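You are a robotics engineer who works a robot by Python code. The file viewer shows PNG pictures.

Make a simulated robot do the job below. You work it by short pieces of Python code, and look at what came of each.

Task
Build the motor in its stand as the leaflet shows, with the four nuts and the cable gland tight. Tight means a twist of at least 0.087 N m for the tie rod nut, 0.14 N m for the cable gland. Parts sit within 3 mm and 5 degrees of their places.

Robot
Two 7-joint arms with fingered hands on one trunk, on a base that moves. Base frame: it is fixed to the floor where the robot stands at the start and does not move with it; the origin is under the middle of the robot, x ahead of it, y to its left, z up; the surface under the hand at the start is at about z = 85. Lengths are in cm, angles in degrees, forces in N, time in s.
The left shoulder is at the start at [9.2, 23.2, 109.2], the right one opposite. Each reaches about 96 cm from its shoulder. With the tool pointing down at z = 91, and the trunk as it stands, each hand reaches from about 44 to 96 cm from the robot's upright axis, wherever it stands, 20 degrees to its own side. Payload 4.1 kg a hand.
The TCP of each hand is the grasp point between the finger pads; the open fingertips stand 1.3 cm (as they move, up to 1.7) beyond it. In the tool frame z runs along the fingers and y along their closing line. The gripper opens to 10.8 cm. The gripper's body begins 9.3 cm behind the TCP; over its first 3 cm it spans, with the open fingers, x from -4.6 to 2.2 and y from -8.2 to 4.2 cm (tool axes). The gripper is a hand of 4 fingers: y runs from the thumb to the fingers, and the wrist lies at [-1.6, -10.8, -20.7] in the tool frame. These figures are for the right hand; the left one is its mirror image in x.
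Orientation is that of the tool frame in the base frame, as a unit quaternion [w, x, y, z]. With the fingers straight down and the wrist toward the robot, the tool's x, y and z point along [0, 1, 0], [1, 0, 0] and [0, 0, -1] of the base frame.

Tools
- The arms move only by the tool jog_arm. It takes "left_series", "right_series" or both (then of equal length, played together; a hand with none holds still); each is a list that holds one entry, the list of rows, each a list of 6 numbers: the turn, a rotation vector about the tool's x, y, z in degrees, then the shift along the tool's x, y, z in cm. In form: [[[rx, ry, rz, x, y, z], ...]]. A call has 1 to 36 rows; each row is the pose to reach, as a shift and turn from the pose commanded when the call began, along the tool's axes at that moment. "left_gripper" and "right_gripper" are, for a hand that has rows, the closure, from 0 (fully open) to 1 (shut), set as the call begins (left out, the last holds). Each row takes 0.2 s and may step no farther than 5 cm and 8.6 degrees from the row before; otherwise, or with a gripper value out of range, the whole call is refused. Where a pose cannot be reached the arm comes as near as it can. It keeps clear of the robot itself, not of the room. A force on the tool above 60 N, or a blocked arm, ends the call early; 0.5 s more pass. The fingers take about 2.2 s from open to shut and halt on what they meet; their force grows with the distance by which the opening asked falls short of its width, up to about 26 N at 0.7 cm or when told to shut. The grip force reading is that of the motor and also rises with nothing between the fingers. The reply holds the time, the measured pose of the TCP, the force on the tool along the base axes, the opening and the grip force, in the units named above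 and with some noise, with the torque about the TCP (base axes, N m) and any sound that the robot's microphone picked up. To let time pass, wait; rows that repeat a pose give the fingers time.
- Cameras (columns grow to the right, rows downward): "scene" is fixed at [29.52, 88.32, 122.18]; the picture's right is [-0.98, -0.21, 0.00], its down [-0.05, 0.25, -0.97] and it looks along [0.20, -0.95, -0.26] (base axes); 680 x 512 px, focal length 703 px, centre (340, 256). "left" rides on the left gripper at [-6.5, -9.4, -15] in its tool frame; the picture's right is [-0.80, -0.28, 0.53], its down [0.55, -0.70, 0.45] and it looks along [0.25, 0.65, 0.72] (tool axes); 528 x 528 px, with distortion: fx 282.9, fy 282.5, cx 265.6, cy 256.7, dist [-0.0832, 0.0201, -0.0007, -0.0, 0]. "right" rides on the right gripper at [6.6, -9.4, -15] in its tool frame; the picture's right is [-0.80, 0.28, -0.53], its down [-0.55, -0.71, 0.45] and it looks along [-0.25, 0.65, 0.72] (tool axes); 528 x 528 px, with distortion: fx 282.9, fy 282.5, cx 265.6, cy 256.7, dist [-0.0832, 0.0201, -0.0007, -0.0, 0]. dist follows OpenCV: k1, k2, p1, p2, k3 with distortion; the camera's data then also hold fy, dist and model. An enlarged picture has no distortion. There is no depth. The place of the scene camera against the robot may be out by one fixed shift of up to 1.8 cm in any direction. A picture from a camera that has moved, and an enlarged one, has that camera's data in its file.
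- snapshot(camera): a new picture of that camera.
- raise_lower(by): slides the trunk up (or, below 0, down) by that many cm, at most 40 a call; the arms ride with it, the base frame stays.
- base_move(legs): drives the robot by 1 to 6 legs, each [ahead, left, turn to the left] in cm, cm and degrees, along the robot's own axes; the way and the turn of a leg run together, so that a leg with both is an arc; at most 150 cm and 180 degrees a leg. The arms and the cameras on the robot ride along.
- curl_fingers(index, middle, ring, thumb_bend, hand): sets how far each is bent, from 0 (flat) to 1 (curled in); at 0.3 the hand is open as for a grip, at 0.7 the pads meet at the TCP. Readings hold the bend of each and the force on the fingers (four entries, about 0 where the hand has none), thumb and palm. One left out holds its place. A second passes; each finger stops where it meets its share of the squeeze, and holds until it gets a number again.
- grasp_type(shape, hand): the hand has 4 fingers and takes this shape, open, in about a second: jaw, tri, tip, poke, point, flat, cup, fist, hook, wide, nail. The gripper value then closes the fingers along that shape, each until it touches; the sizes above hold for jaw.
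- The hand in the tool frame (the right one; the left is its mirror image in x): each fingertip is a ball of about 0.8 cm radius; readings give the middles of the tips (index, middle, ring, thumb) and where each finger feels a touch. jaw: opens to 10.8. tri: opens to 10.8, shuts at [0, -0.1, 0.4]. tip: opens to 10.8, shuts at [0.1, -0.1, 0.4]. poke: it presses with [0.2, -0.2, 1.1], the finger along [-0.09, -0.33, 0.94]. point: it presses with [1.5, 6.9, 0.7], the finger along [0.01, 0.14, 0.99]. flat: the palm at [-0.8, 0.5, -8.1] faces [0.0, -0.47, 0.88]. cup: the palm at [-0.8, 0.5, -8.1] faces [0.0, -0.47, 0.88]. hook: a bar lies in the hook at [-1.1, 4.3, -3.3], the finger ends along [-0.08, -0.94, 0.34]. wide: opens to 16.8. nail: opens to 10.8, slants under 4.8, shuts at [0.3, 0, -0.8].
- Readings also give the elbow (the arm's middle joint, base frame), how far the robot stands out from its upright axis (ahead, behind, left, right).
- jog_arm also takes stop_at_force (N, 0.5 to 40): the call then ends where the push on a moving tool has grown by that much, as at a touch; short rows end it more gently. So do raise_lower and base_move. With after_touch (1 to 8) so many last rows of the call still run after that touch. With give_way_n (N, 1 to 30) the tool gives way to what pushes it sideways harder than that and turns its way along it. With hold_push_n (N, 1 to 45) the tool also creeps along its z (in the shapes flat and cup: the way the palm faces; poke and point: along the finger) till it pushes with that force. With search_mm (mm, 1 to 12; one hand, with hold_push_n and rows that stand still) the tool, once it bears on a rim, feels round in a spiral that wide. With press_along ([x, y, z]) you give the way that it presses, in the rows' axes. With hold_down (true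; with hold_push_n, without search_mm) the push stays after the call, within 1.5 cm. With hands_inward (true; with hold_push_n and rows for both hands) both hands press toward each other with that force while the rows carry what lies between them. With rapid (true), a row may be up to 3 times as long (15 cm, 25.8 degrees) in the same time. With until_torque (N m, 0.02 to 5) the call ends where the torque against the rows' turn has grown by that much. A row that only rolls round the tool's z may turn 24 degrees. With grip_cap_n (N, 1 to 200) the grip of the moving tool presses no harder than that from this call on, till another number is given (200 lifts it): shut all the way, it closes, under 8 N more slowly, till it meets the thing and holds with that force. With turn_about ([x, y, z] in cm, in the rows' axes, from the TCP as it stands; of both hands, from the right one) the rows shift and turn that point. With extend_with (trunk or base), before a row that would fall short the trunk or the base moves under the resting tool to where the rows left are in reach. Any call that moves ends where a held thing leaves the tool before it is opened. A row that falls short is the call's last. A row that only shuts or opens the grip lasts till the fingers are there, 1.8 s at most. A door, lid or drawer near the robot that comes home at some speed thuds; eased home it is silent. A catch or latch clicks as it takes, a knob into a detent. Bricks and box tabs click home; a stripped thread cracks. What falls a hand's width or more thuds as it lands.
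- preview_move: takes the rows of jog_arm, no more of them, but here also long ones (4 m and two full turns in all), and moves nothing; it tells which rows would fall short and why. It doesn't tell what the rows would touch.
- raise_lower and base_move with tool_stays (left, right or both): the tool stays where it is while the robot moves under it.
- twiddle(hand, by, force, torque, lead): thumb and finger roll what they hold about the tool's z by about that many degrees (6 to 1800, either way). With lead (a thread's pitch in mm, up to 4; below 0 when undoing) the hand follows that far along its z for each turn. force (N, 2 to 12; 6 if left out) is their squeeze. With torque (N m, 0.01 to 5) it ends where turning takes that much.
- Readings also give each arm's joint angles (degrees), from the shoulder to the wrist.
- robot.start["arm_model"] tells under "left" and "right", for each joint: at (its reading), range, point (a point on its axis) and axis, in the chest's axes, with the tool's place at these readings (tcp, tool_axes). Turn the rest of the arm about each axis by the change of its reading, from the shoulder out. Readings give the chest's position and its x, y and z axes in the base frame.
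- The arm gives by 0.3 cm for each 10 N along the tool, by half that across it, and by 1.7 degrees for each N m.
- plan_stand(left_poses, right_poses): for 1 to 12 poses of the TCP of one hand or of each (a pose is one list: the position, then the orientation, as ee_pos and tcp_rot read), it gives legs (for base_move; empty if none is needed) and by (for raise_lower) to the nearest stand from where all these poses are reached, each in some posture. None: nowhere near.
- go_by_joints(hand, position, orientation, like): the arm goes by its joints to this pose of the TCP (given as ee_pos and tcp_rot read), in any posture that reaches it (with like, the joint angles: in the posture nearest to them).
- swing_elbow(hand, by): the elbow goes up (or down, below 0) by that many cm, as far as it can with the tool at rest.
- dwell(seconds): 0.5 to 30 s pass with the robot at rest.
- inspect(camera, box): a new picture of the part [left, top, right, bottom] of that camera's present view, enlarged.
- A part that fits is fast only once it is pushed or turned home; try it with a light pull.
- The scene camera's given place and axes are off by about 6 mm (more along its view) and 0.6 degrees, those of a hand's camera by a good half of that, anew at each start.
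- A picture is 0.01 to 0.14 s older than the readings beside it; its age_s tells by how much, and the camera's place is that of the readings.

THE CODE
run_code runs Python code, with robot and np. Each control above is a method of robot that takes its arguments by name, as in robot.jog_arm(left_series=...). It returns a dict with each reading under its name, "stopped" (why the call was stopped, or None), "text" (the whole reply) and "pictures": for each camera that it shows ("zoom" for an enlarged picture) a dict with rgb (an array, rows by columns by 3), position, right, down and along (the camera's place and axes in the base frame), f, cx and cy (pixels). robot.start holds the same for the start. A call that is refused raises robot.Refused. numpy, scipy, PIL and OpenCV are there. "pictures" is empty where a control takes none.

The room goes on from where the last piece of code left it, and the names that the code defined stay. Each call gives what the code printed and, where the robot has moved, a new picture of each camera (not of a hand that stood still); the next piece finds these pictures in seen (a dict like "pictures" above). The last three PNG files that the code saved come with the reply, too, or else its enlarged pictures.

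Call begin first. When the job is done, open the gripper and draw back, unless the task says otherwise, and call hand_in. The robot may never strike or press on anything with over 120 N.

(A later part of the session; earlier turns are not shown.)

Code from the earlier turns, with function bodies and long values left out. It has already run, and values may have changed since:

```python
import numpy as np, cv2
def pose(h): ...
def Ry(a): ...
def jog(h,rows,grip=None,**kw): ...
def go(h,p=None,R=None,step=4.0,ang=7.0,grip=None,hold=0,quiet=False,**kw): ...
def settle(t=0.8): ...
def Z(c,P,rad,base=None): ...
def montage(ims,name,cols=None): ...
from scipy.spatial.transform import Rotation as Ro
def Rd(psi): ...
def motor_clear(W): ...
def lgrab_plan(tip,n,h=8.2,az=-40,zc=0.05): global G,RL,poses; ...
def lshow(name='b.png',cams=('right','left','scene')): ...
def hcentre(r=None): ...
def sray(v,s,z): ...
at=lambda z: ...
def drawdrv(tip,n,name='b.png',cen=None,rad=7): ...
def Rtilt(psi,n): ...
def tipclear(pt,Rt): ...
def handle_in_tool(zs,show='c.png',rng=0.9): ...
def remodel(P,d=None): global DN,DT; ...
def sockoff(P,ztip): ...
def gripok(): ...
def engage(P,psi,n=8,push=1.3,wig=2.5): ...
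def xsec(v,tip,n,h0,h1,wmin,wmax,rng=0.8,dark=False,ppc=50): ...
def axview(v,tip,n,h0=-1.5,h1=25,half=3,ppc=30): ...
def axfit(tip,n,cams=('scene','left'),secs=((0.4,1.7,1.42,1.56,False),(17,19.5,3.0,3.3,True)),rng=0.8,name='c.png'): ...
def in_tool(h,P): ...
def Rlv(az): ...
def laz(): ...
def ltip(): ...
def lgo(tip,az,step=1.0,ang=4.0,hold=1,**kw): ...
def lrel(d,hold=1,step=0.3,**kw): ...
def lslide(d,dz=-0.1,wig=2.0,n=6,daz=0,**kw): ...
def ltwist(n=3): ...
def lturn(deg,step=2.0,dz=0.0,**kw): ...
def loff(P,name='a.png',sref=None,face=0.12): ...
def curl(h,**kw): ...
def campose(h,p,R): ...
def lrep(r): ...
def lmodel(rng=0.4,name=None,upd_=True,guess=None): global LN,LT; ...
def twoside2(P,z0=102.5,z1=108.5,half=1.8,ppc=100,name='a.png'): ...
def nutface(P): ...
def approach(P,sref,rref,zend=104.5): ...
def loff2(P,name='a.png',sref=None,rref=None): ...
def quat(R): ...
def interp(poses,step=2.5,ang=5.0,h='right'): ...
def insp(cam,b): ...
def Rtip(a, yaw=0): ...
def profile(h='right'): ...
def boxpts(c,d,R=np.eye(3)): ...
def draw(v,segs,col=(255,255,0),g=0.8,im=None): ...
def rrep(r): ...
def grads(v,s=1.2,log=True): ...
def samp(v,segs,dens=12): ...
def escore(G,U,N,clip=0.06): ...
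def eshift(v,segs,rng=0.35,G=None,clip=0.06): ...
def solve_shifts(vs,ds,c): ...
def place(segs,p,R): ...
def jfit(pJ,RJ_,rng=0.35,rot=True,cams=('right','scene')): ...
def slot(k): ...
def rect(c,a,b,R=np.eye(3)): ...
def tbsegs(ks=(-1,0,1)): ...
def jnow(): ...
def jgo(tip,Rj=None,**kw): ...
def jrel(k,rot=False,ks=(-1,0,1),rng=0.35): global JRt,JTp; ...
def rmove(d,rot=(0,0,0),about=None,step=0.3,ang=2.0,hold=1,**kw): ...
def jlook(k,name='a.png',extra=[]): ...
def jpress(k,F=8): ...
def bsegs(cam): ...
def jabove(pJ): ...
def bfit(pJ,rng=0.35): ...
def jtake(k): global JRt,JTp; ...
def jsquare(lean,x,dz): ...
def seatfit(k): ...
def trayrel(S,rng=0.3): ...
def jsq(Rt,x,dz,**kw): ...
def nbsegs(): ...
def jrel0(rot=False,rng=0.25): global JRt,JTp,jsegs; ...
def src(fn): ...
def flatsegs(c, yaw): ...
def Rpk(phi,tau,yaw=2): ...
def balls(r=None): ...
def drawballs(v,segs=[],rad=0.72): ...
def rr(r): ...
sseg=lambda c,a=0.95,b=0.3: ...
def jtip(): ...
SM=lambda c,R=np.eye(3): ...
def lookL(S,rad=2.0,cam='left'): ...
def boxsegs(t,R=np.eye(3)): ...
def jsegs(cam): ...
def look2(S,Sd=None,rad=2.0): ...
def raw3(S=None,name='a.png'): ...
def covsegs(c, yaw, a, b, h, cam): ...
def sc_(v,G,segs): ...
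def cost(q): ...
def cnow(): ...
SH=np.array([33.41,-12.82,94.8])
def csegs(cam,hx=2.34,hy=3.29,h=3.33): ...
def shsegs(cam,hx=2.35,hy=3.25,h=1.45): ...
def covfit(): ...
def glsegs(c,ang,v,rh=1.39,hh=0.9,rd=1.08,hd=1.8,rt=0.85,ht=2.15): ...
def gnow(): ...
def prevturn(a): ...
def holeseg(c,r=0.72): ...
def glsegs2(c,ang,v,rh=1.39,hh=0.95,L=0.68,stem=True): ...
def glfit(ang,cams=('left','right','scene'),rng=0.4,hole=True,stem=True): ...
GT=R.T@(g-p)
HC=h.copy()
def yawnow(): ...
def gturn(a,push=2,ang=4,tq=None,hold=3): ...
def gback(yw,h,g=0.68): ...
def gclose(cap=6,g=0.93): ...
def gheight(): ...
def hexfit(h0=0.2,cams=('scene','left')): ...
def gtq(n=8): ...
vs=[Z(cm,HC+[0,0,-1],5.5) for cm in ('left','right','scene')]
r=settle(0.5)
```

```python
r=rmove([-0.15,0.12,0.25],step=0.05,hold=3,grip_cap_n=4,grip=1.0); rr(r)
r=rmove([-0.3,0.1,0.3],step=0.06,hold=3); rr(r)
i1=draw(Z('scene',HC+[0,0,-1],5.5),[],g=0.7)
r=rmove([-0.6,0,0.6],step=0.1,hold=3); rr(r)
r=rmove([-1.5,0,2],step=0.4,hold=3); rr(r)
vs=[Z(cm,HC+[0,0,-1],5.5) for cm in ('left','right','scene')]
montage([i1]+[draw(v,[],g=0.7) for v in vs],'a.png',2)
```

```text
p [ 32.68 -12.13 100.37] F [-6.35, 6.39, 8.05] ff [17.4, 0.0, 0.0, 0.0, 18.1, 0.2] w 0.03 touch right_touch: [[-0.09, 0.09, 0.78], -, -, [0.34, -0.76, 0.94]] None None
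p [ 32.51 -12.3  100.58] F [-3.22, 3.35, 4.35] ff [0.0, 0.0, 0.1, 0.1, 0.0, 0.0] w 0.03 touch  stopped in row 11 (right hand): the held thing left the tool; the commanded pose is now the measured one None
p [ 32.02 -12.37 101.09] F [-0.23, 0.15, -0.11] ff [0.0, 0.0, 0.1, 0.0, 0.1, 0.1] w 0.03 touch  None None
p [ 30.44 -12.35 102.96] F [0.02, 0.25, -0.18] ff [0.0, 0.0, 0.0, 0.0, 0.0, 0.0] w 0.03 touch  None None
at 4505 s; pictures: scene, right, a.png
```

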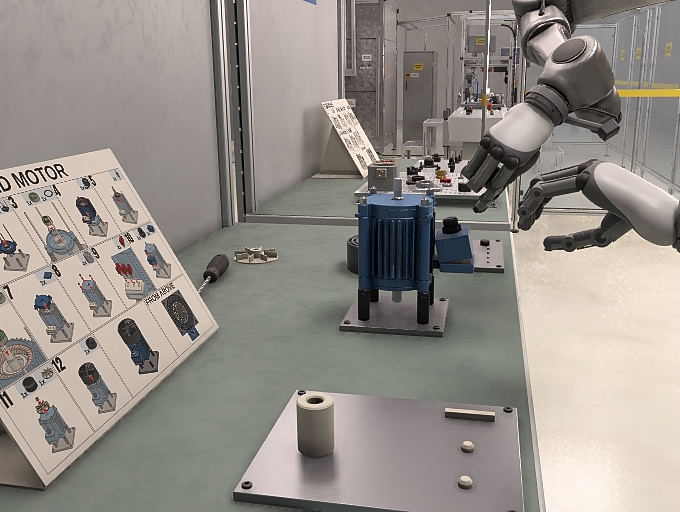

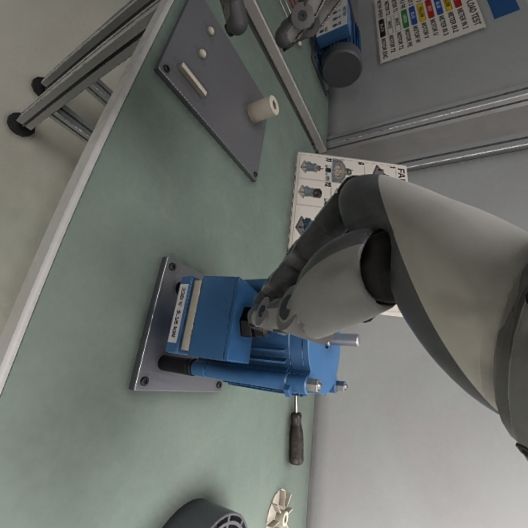

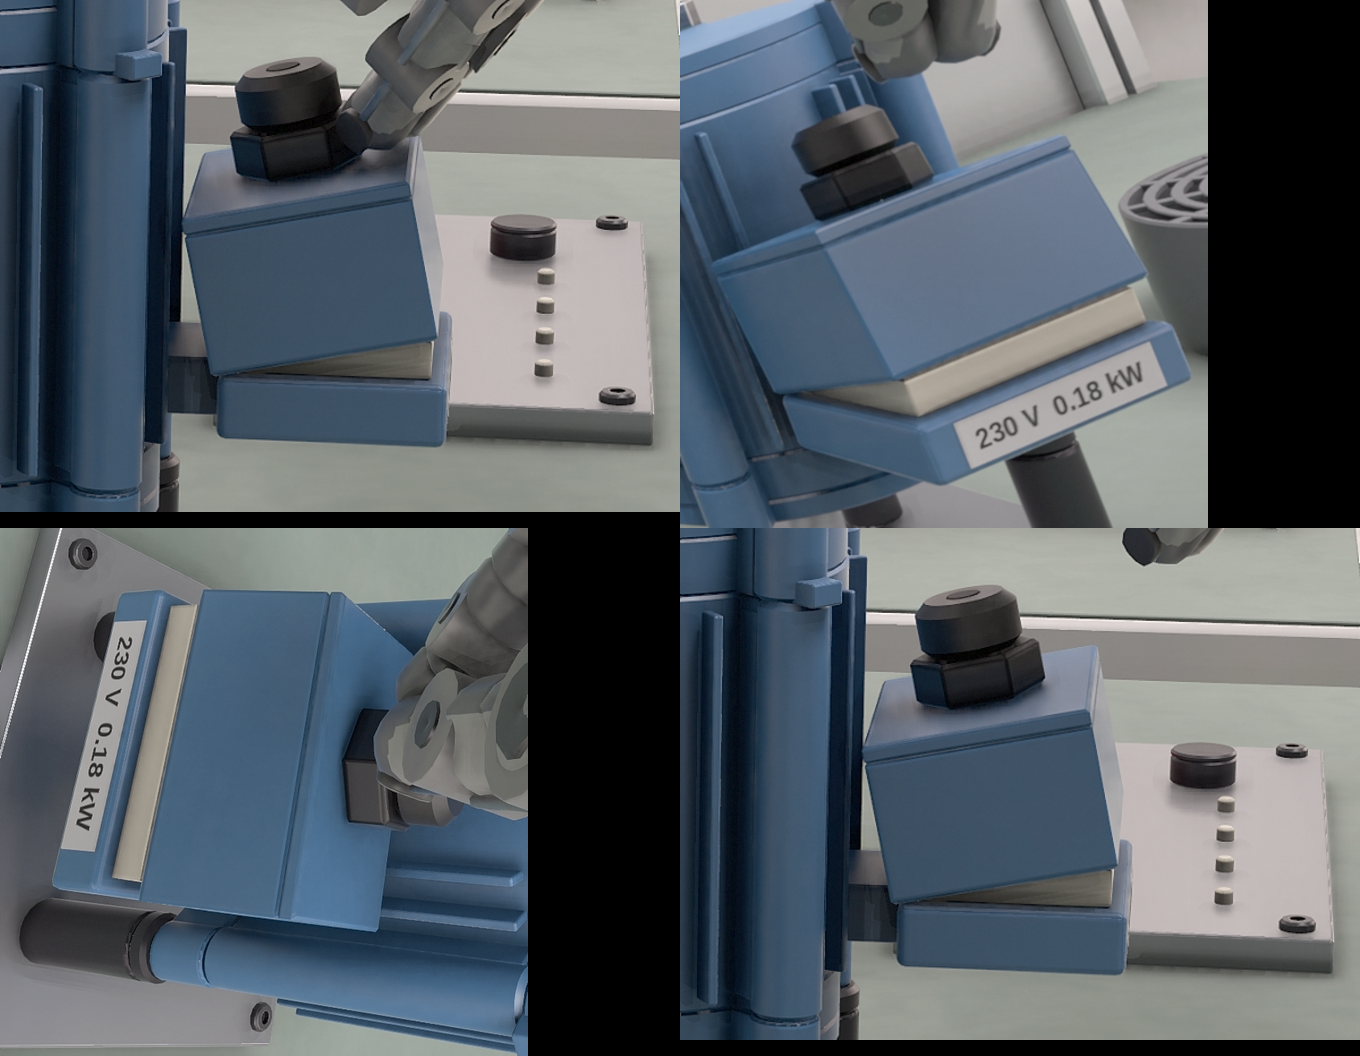

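```python
r=jog('right',[[0]*6]*3,grip=0.68,grip_cap_n=6)
r=go('right',np.array([31,-12.5,104.]),Rtip(22,0),step=0.8,ang=4,quiet=True,hold=2)
def fullsegs(cam,hx=2.34,hy=3.29,h=3.4):
    if cam=='scene': L=[[[hx,hy,h],[hx,hy,0],[-hx,hy,0],[-hx,hy,h],[-hx,-hy,h]],[[hx,hy,h],[hx,-hy,h]]]
    elif cam=='left': L=[[[hx,hy,h],[hx,hy,0],[-hx,hy,0],[-hx,-hy,0],[-hx,-hy,h],[-hx,hy,h],[-hx,hy,0]]]
    else: L=[[[-hx,hy,h],[-hx,hy,0],[-hx,-hy,0],[hx,-hy,0]],[[-hx,hy,h],[0,hy,h]]]
    return [np.array(s,float) for s in L]
def posefit(segf,c0,R0,cams=('left','right','scene'),rad=5.2,off=(0,0,1.5),rng=0.45,steps=(2,1,0.5)):
    vs=[Z(cm,c0+off,rad) for cm in cams]; Gs=[grads(v) for v in vs]; mid=np.array(off,float)
    def ev(rv):
        R=Ro.from_rotvec(np.radians(rv)).as_matrix()@R0; c=c0+R0@mid-R@mid
        return R,c,[eshift(v,place(segf(cm),c,R),rng,G) for v,cm,G in zip(vs,cams,Gs)]
    rv=np.zeros(3)
    for st in steps:
        for ax in (1,2,0):
            cand=[rv+np.eye(3)[ax]*k*st for k in (-1,0,1)]; sc=[sum(o[1] for o in ev(c_)[2]) for c_ in cand]; rv=cand[int(np.argmax(sc))]
    R,c,out=ev(rv); x,rs=solve_shifts(vs,[o[0] for o in out],c)
    print('pos',(c+x).round(2),'res %.2f'%rs,'rot',np.degrees(Ro.from_matrix(R).as_rotvec()).round(1),[round(o[1],3) for o in out])
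    posefit.ims=[draw(v,place(segf(cm),c+o[0],R),g=0.7) for v,cm,o in zip(vs,cams,out)]; return c+x,R
cT,RT=posefit(fullsegs,np.array([33.65,-12.8,95.3]),Ry(12))
print('dome',cT+RT@np.array([0,0,3.45+1.35]))
montage(posefit.ims,'a.png',3)
```

```text
pos [ 33.57 -12.86  95.29] res 0.27 rot [-0.1 12.   1. ] [0.243, 0.236, 0.243]
dome [ 34.57 -12.85  99.99]
at 4510 s; pictures: scene, right, a.png
```

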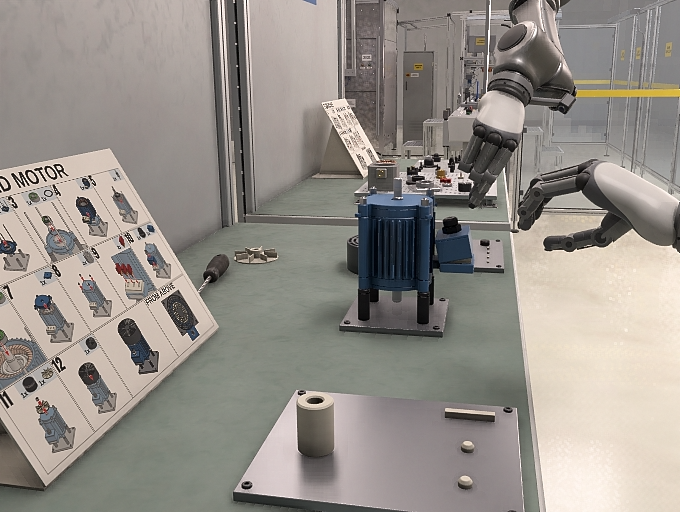

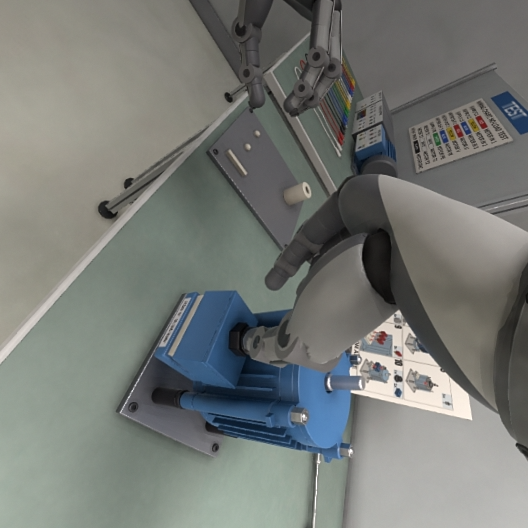

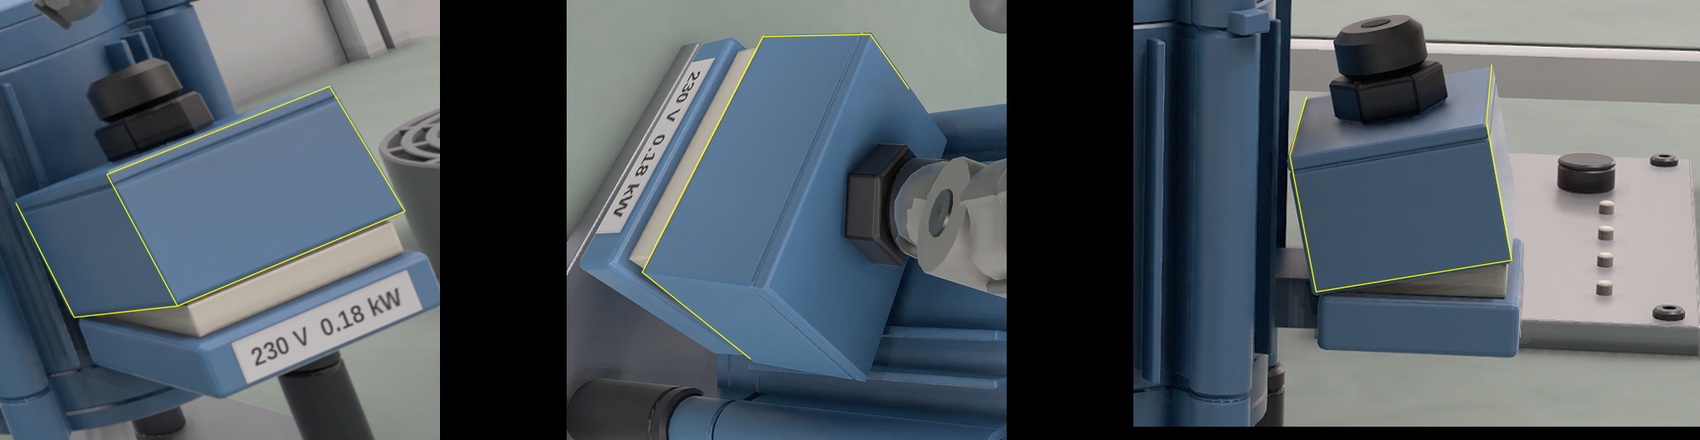

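```python
Rf=Rtip(22,0); gT=cT+RT@np.array([0,0,3.5+0.3]); print(gT)
r=go('right',gT+[-0.6,0,1.8]-Rf@GT,Rf,step=0.6,quiet=True,hold=1,stop_at_force=3)
r=go('right',gT-Rf@GT,Rf,step=0.2,quiet=True,hold=4,stop_at_force=2.5); rr(r); print(gnow()-gT)
vs=[Z(cm,gT+[0,0,1],3.5) for cm in ('left','right','scene')]
montage([drawballs(v) for v in vs],'a.png',3)
```

```text
[ 34.36 -12.85  99.01]
p [ 34.45 -12.91 100.47] F [-0.11, -0.19, 0.06] ff [0.1, 0.1, 0.1, 0.1, 0.0, 0.0] w 3.12 touch  None None
[ 0.09 -0.06 -0.01]
at 4515 s; pictures: scene, right, a.png
```

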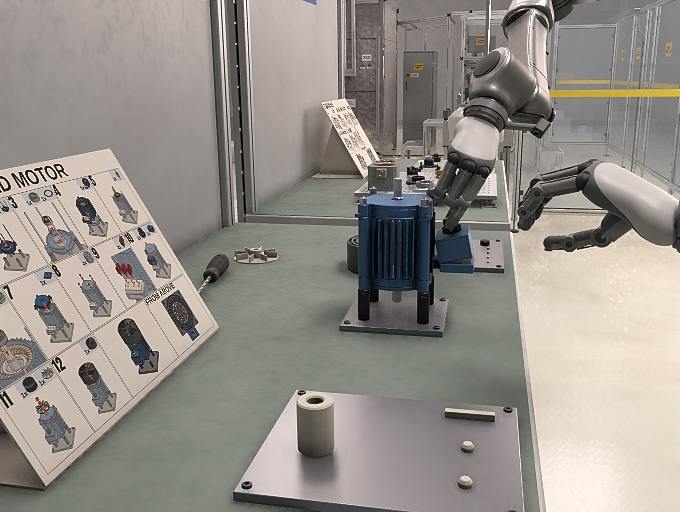

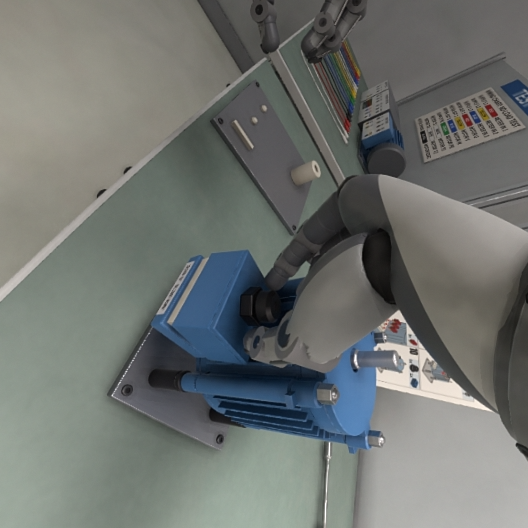

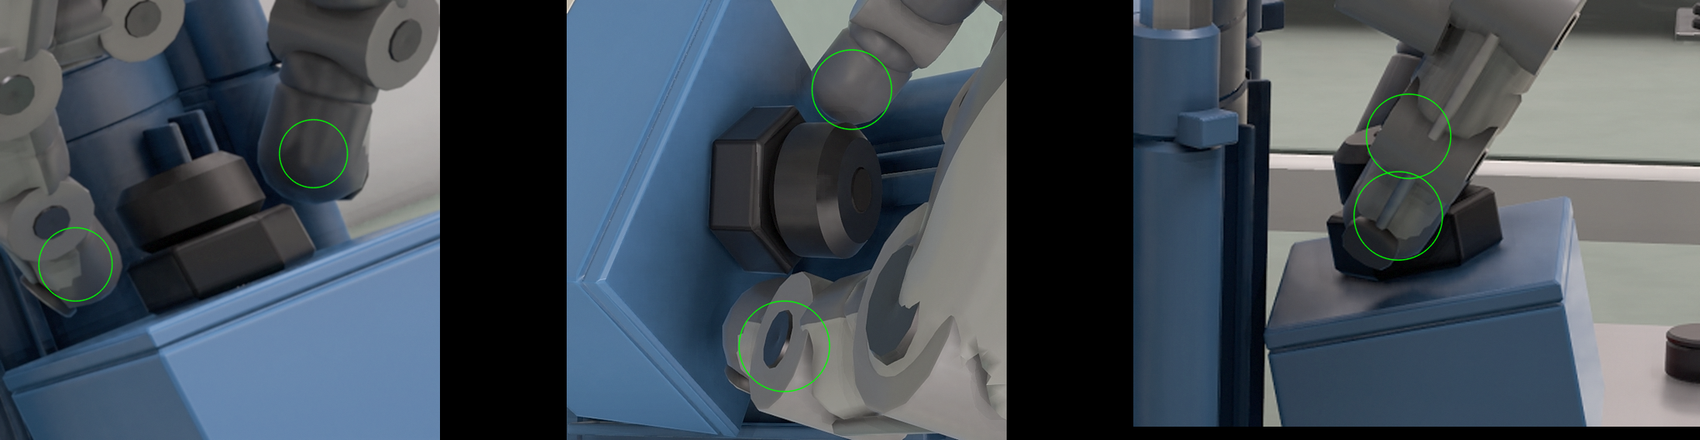

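```python
r=gclose(7); r=settle(0.5); rr(r)
p,R=pose('right'); CTp=R.T@(cT-p); CRt=R.T@RT
r=rmove([-0.1,0,0.5],step=0.1,hold=3,stop_at_force=3); rr(r)
if not r['stopped']:
    r=rmove([-0.06,0,0.6],rot=(0,-12,-0.3),about=CTp,ang=1.5,step=0.1,hold=3,stop_at_force=3); rr(r)
c,Rc=posefit(fullsegs,*cnow(),steps=(4,2,1,0.5)); montage(posefit.ims,'a.png',3)
```

```text
p [ 34.45 -12.89 100.48] F [-0.09, 0.52, 0.23] ff [5.3, 0.0, 0.0, 0.0, 4.8, 0.1] w 2.15 touch right_touch: [[0.1, 1.15, 0.34], -, -, [-0.09, -1.1, 0.28]] None None
p [ 34.45 -12.89 100.48] F [0.15, 0.73, 0.11] ff [5.1, 0.0, 0.1, 0.0, 4.6, 0.0] w 2.14 touch right_touch: [[0.13, 1.21, 0.35], -, -, [-0.09, -1.14, 0.25]] None None
p [ 34.46 -13.08 100.83] F [0.16, 0.53, -1.39] ff [5.1, 0.0, 0.0, 0.0, 4.3, 0.0] w 2.18 touch right_touch: [[0.1, 1.05, 0.47], -, -, [-0.1, -1.12, 0.18]] None None
p [ 33.14 -13.   101.76] F [0.14, 0.14, -0.91] ff [5.2, 0.1, 0.0, 0.1, 5.2, 0.1] w 1.87 touch right_touch: [[0.1, 1.09, 0.4], -, -, [-0.13, -1.1, 0.25]] None None
pos [ 33.42 -12.8   96.58] res 0.21 rot [-0.8 -1.2  1.4] [0.238, 0.245, 0.244]
at 4523 s; pictures: scene, right, a.png
```

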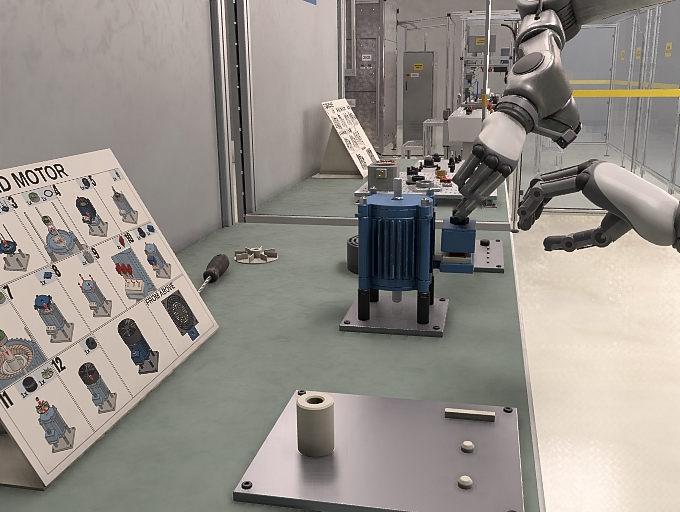

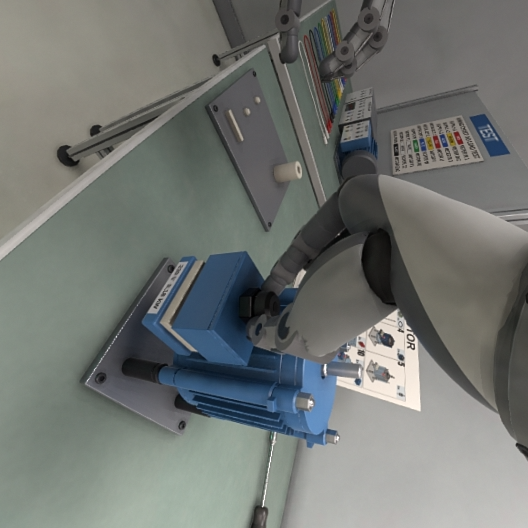

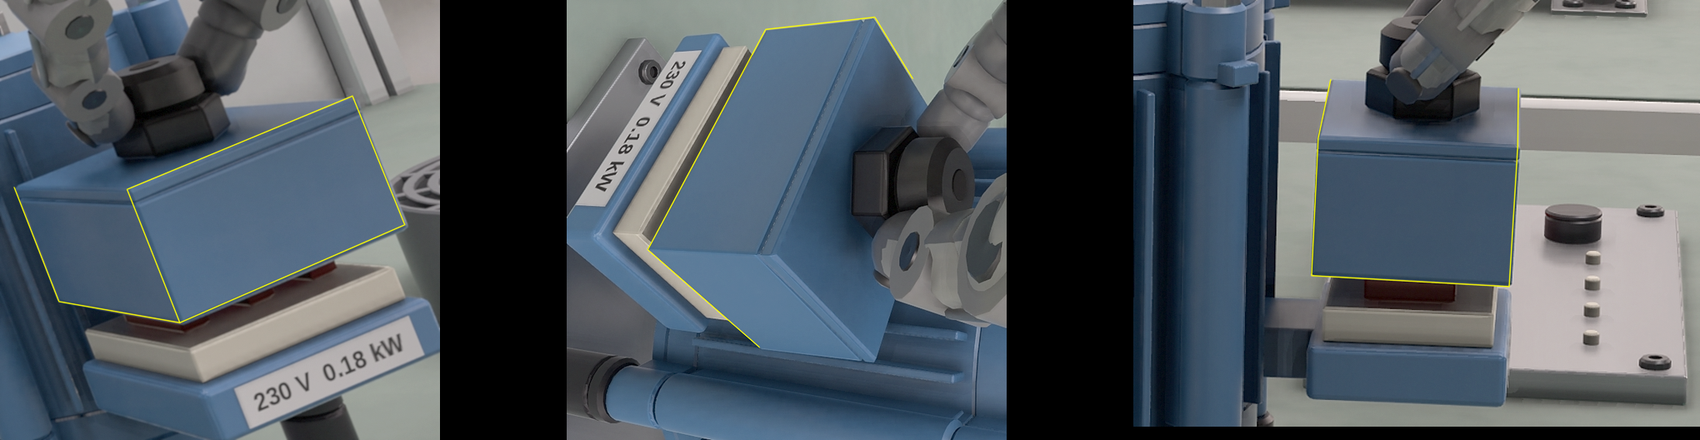

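```python
p,R=pose('right'); CTp=R.T@(c-p); CRt=R.T@Rc
j1=draw(Z('left',slot(0)+[-0.5,0,0.2],3),[],g=0.5)
r=rmove([0,0,-0.3],rot=(0.8,1.0,-0.9),about=CTp,step=0.1,hold=3); rr(r)
e=covfit()
montage([j1],'b.png')
```

```text
p [ 33.21 -13.05 101.42] F [0.25, 0.2, -1.02] ff [6.1, 0.0, 0.0, 0.1, 6.0, 0.0] w 1.89 touch right_touch: [[0.1, 0.97, 0.41], -, -, [-0.14, -1.22, 0.34]] None None
rot [-0.4  0.7  1.3] [array([-0.04, -0.38, -0.02]), array([-0.12, -0.06, -0.25]), array([-0.03, -0.01, -0.  ])] [0.22, 0.21, 0.245]
rot [-0.  -1.   0.7] [array([ 0.01,  0.06, -0.04]), array([-0.11,  0.07, -0.05]), array([ 0.14,  0.04, -0.02])] [0.244, 0.245, 0.245]
cover-shelf [-0.18 -0.25  1.45] 0.1
at 4525 s; pictures: scene, right, a.png, b.png
```

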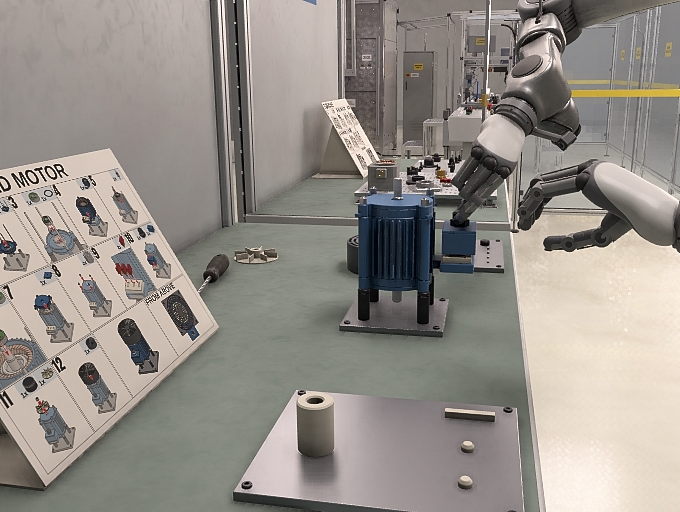

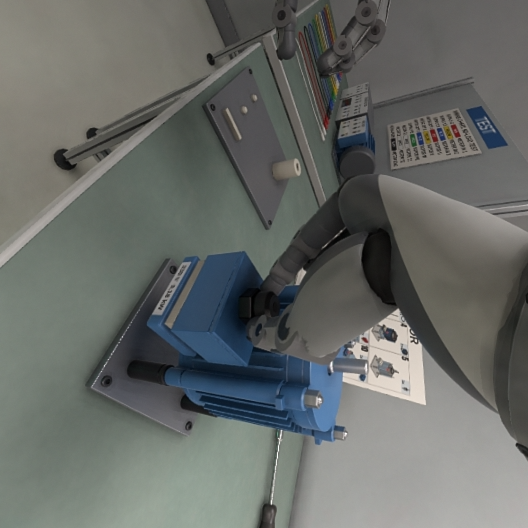

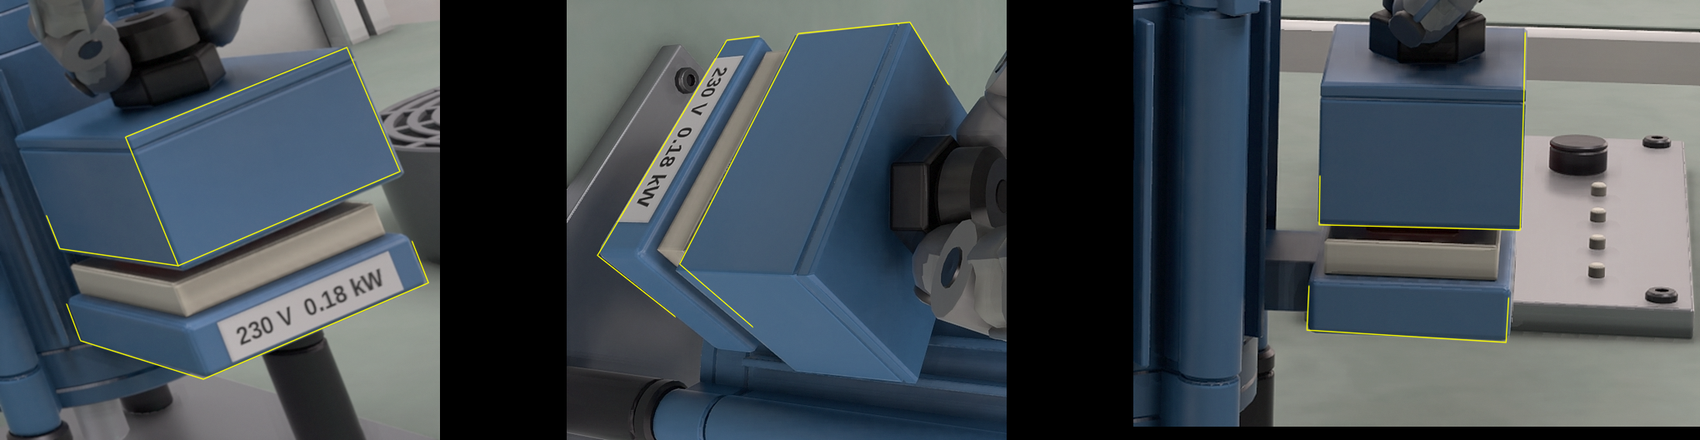

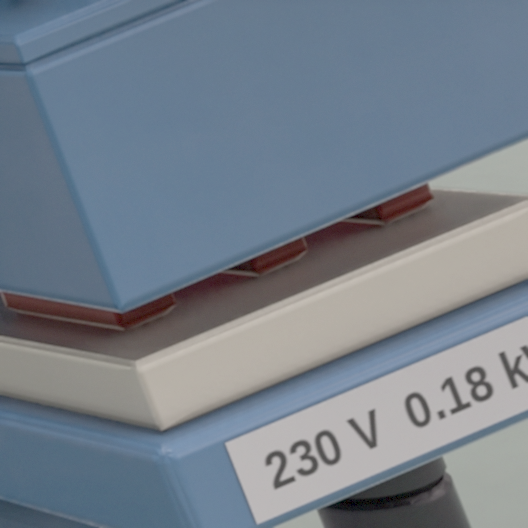

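```python
r=rmove([0.18,0.25,-0.25],step=0.1,hold=3); rr(r)
e=covfit()
if np.hypot(e[0],e[1])>0.1:
    r=rmove([-e[0]*0.8,-e[1]*0.8,-0.1],step=0.08,hold=3); e=covfit()
if np.hypot(e[0],e[1])<0.16:
    r=rmove([0,0,-1.4],step=0.08,hold=0,stop_at_force=3.5); rr(r); r=settle(0.6); rr(r)
vs=[Z(cm,SH+[0,0,2],5) for cm in ('left','right','scene')]
montage([draw(v,[]) for v in vs],'a.png',3)
```

```text
p [ 33.58 -12.75 101.1 ] F [0.14, -0.25, -1.03] ff [5.6, 0.0, 0.0, 0.0, 5.6, 0.0] w 1.68 touch right_touch: [[0.04, 1.01, 0.37], -, -, [-0.13, -1.09, 0.31]] None None
rot [0.1 0.7 1.3] [array([-0.04, -0.37, -0.03]), array([-0.03, -0.1 , -0.18]), array([-0.01, -0.03,  0.11])] [0.235, 0.238, 0.245]
rot [-0.5 -0.5  0.2] [array([0.01, 0.16, 0.04]), array([-0.03,  0.05,  0.03]), array([0.13, 0.02, 0.02])] [0.245, 0.245, 0.245]
cover-shelf [ 0.19 -0.    1.13] 0.11
rot [0.1 0.7 1.3] [array([-0.02, -0.18, -0.02]), array([-0.08, -0.06, -0.2 ]), array([ 0.08,  0.02, -0.03])] [0.232, 0.245, 0.245]
rot [-0.  -0.5  0.7] [array([0.01, 0.14, 0.03]), array([-0.08,  0.03, -0.06]), array([0.15, 0.03, 0.  ])] [0.245, 0.245, 0.245]
cover-shelf [0.03 0.09 1.05] 0.09
p [ 33.49 -12.71 100.99] F None ff [6.1, 0.0, 0.0, 0.0, 5.7, 0.1] w 1.82 touch right_touch: [[0.09, 1.0, 0.38], -, -, [-0.12, -1.06, 0.32]] stopped in row 5 (right hand): the force on the tool changed by as much as was asked; the commanded pose now lies on the row's line, as far along as the tool got None
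p [ 33.48 -12.72 101.  ] F [-0.29, 0.63, 0.27] ff [6.2, 0.1, 0.0, 0.2, 5.6, 0.0] w 1.73 touch right_touch: [[0.1, 1.14, 0.41], -, -, [-0.12, -1.11, 0.28]] None None
at 4531 s; pictures: scene, right, a.png
```

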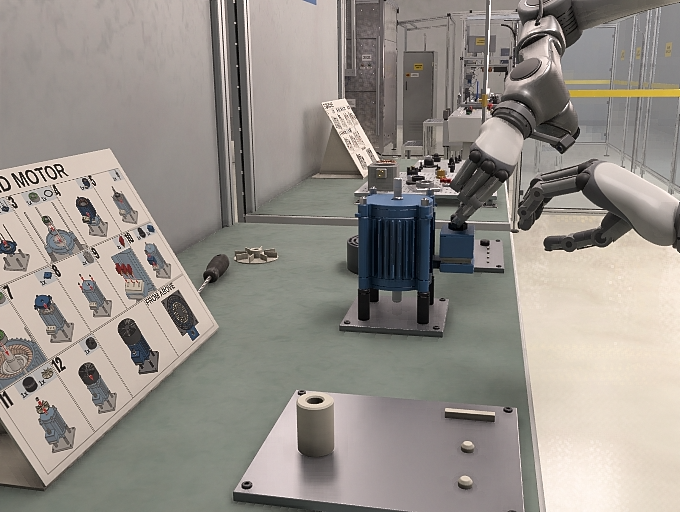

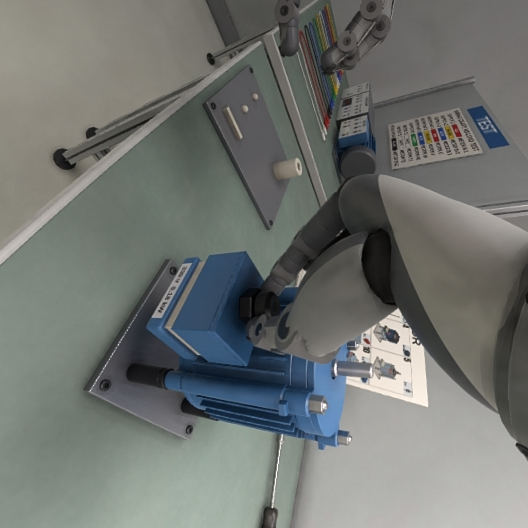

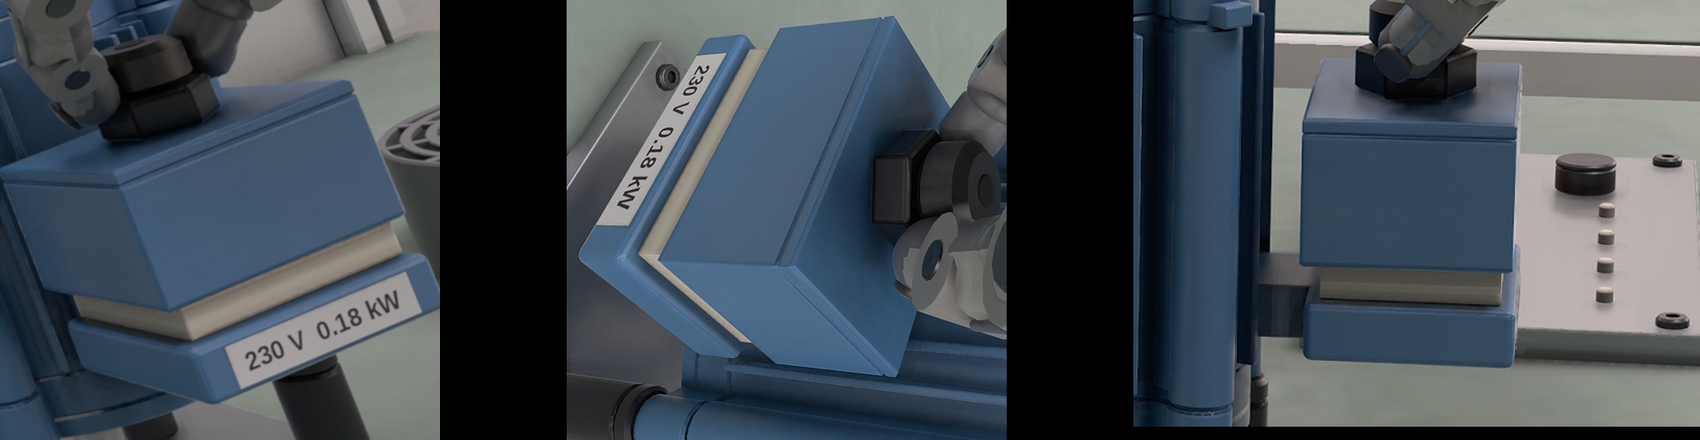

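```python
r=rmove([-0.13,-0.1,0.08],rot=(0,0,-0.5),about=CTp,step=0.06,hold=4); rr(r)
e=covfit()
for i in range(4):
    r=rmove([0,0,-0.1],step=0.05,hold=4); rr(r)
    if r['right_mean force'][2]>0.8: break
vs=[Z(cm,SH+[0,0,2],5) for cm in ('left','right','scene')]
montage([draw(v,[]) for v in vs],'a.png',3)
```

```text
p [ 33.2  -12.89 100.99] F [-0.07, -0.07, -0.8] ff [5.8, 0.0, 0.0, 0.1, 5.9, 0.0] w 1.67 touch right_touch: [[0.06, 0.92, 0.44], -, -, [-0.06, -1.09, 0.37]] None None
rot [-0.1  0.8  0.8] [array([-0.03, -0.25,  0.01]), array([ 0.01, -0.09, -0.1 ]), array([0.09, 0.01, 0.04])] [0.231, 0.245, 0.244]
rot [-0.  -0.5  0.7] [array([0.01, 0.14, 0.03]), array([-0.03,  0.04,  0.02]), array([0.15, 0.03, 0.  ])] [0.244, 0.245, 0.245]
cover-shelf [-0.11 -0.09  1.01] 0.1
p [ 33.25 -12.88 100.96] F [-0.07, 0.17, -0.86] ff [5.5, 0.0, 0.1, 0.0, 5.3, 0.0] w 1.73 touch right_touch: [[0.09, 1.06, 0.35], -, -, [-0.08, -1.11, 0.32]] None None
p [ 33.19 -12.84 100.86] F [-0.05, 0.09, -1.14] ff [5.5, 0.0, 0.1, 0.0, 5.6, 0.2] w 1.7 touch right_touch: [[0.08, 0.96, 0.38], -, -, [-0.15, -1.13, 0.34]] None None
p [ 33.14 -12.86 100.83] F [-0.13, 0.35, -1.04] ff [5.8, 0.0, 0.0, 0.0, 5.5, 0.1] w 1.81 touch right_touch: [[0.15, 1.02, 0.42], -, -, [-0.15, -1.06, 0.32]] None None
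p [ 33.27 -12.87 100.75] F [-0.05, 0.2, -0.98] ff [5.6, 0.1, 0.0, 0.0, 5.5, 0.0] w 1.68 touch right_touch: [[0.1, 1.05, 0.37], -, -, [-0.04, -1.13, 0.33]] None None
at 4540 s; pictures: scene, a.png
```

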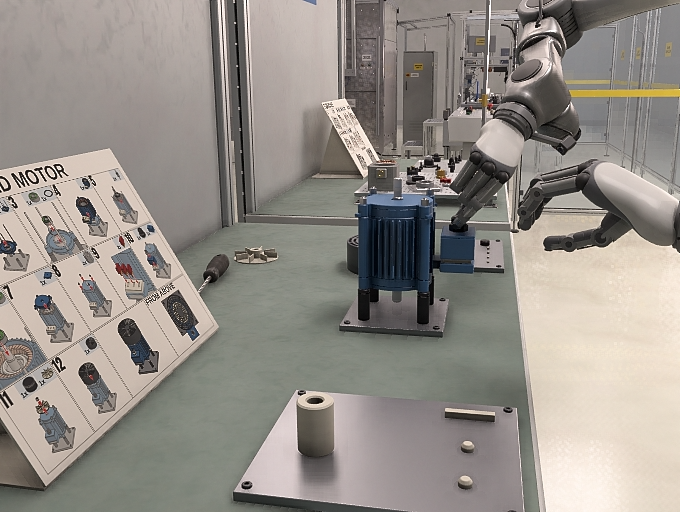

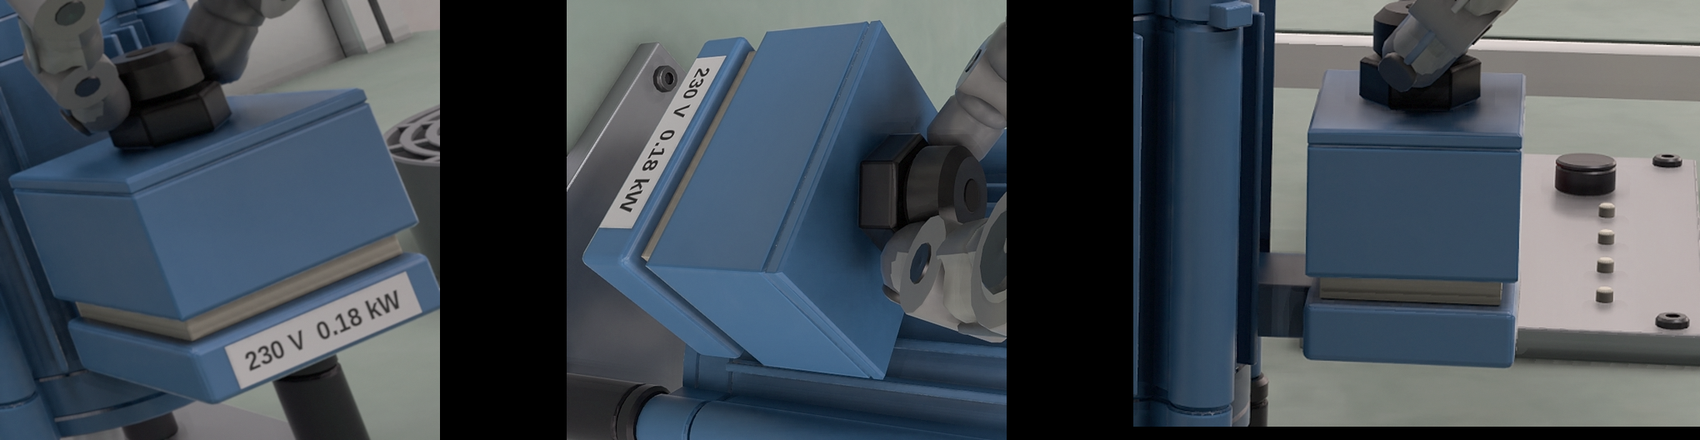

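```python
r=rmove([0,0,-1.0],step=0.07,hold=0,stop_at_force=4); rr(r); r=settle(0.6); rr(r)
vs=[Z(cm,SH+[0,0,2],5) for cm in ('left','right','scene')]
montage([draw(v,[]) for v in vs],'a.png',3)
```

```text
p [ 33.18 -12.83 100.02] F None ff [6.7, 0.1, 0.0, 0.0, 5.4, 0.0] w 1.75 touch right_touch: [[0.06, 1.04, 0.54], -, -, [-0.08, -1.1, 0.32]] stopped in row 13 (right hand): the force on the tool changed by as much as was asked; the commanded pose now lies on the row's line, as far along as the tool got None
p [ 33.16 -12.84 100.02] F [1.7, 1.55, 0.88] ff [6.7, 0.0, 0.0, 0.1, 5.5, 0.1] w 1.8 touch right_touch: [[0.13, 1.05, 0.49], -, -, [-0.1, -1.1, 0.29]] None None
at 4543 s; pictures: scene, right, a.png
```

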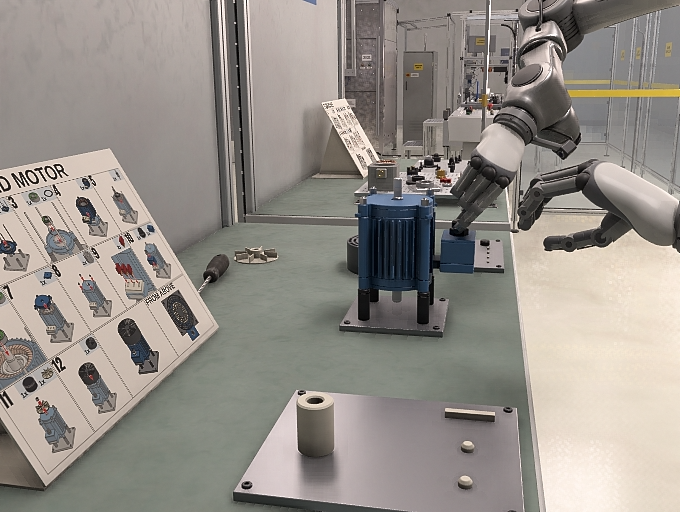

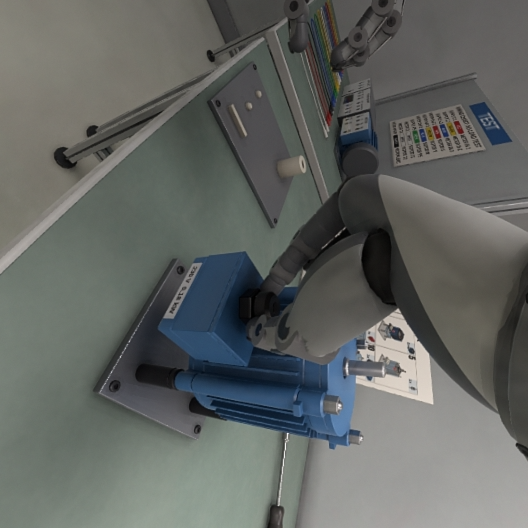

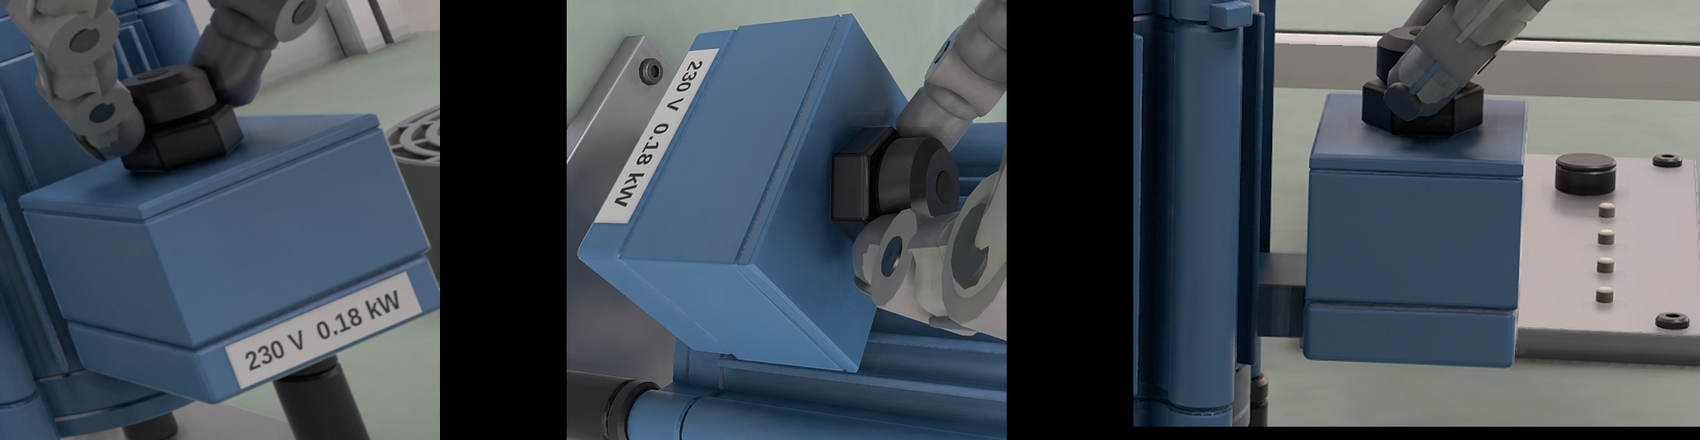

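```python
r=rmove([0.06,0.05,0],step=0.04,hold=4); rr(r)
R=pose('right')[1]; dn=[float(a) for a in R.T@np.array([0,0,-1.])]
r=jog('right',[[0]*6]*6,hold_push_n=6,press_along=dn); rr(r)
i0=draw(Z('scene',SH+[0,0,2],4),[])
for i in range(5):
    r=rmove([0,0,0.08],step=0.04,hold=4); rr(r)
    if r['right_mean force'][2]<-2.5: break
i1=draw(Z('scene',SH+[0,0,2],4),[])
montage([i0,i1],'a.png')
```

```text
p [ 33.29 -12.88 100.01] F [0.67, -0.56, 0.06] ff [6.1, 0.1, 0.0, 0.1, 6.5, 0.1] w 1.93 touch right_touch: [[0.09, 1.01, 0.35], -, -, [-0.18, -1.21, 0.34]] None None
p [ 33.14 -12.75 100.06] F [0.52, -0.37, 3.56] ff [6.2, 0.1, 0.0, 0.0, 6.3, 0.1] w 1.94 touch right_touch: [[0.09, 1.03, 0.37], -, -, [-0.13, -1.19, 0.28]] None None
p [ 33.1 -12.8 100.1] F [1.91, -0.32, 2.9] ff [6.5, 0.0, 0.1, 0.0, 6.5, 0.0] w 1.81 touch right_touch: [[0.11, 0.89, 0.36], -, -, [-0.12, -1.08, 0.33]] None None
p [ 33.13 -12.71 100.06] F [1.64, -0.82, 1.49] ff [5.6, 0.0, 0.0, 0.1, 6.2, 0.1] w 1.72 touch right_touch: [[0.13, 1.01, 0.44], -, -, [-0.14, -1.18, 0.32]] None None
p [ 33.17 -12.72 100.06] F [0.37, 0.06, 0.46] ff [6.2, 0.0, 0.0, 0.0, 6.1, 0.0] w 1.8 touch right_touch: [[0.07, 1.01, 0.45], -, -, [-0.09, -1.17, 0.3]] None None
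p [ 33.17 -12.73 100.06] F [0.15, -0.49, 0.29] ff [6.0, 0.0, 0.1, 0.0, 6.2, 0.0] w 1.79 touch right_touch: [[0.09, 1.05, 0.51], -, -, [-0.08, -1.11, 0.27]] None None
p [ 33.24 -12.76 100.15] F [0.19, -0.12, -1.0] ff [6.1, 0.1, 0.0, 0.0, 5.8, 0.0] w 1.7 touch right_touch: [[0.14, 0.95, 0.39], -, -, [-0.09, -1.24, 0.36]] None None
at 4555 s; pictures: scene, a.png
```

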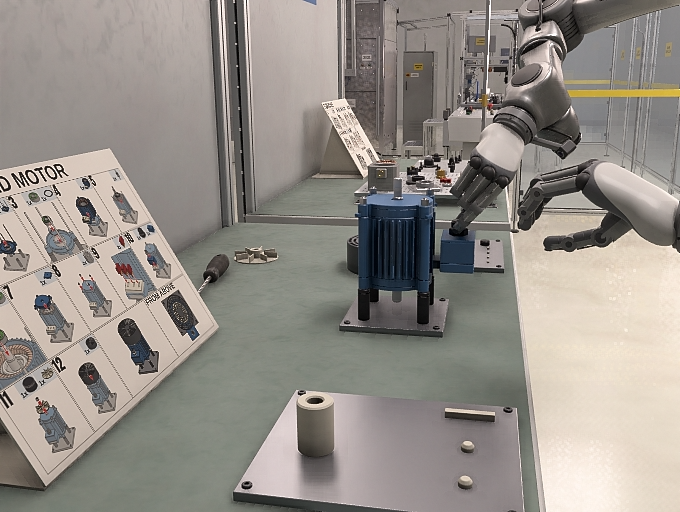

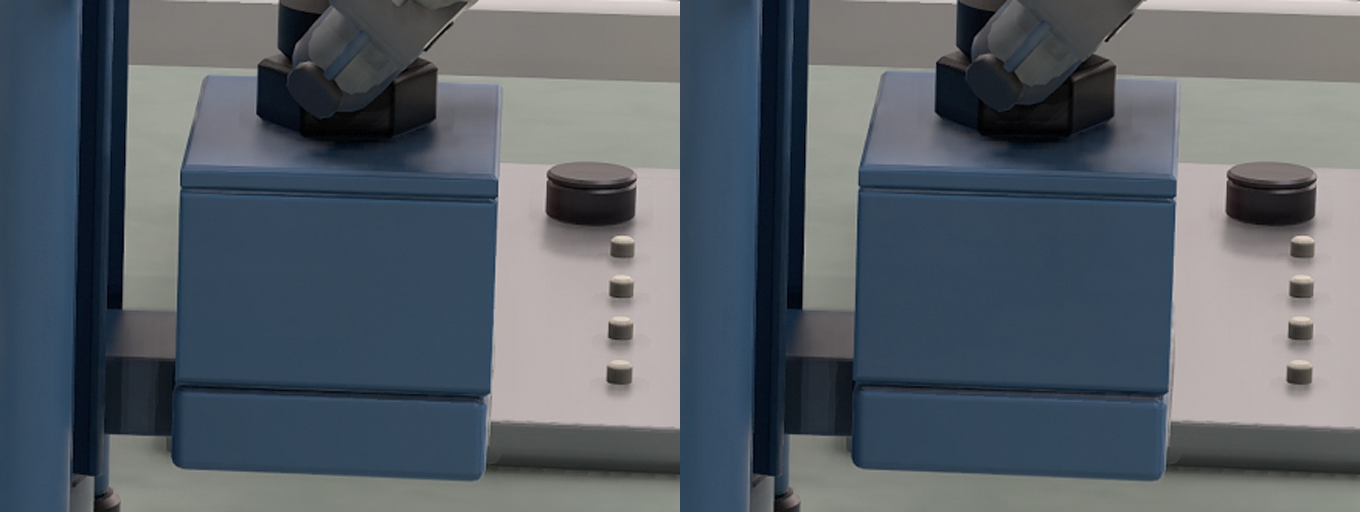

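```python
r=rmove([0.05,0,-0.15],step=0.05,hold=3); rr(r)
r=jog('right',[[0]*6]*4,grip=0.68); rr(r)
r=go('right',HC+[0,0,0.3]-Rtip(25,0)@GT,Rtip(25,0),step=0.2,ang=2,quiet=True,hold=2,stop_at_force=3); rr(r)
R=pose('right')[1]; dn=[float(a) for a in R.T@np.array([0,0,-1.])]
r=jog('right',[[0]*6]*12,hold_push_n=10,press_along=dn); rr(r)
i0=draw(Z('scene',SH+[0,0,2],4),[]); i1=draw(Z('left',SH+[0,0,2],5),[])
montage([i0,i1],'a.png')
```

```text
p [ 33.22 -12.87 100.17] F [-0.38, -0.22, 0.1] ff [6.5, 0.0, 0.0, 0.0, 6.3, 0.0] w 1.92 touch right_touch: [[0.13, 1.02, 0.38], -, -, [-0.07, -1.08, 0.3]] None None
p [ 33.25 -12.88 100.17] F [-0.21, -0.07, 0.11] ff [0.0, 0.0, 0.1, 0.0, 0.1, 0.1] w 3.53 touch  None None
p [ 33.3  -12.77  99.88] F [-0.21, -0.21, -0.25] ff [0.0, 0.1, 0.1, 0.0, 0.1, 0.1] w 3.53 touch  None None
p [ 33.36 -12.61  99.55] F [-0.39, 0.0, 8.39] ff [7.8, 0.0, 0.0, 0.0, 2.2, 0.1] w 2.75 touch right_touch: [[0.24, 2.05, 1.2], -, -, [0.17, -2.14, 1.0]] None snap
at 4564 s; pictures: scene, right, a.png
```

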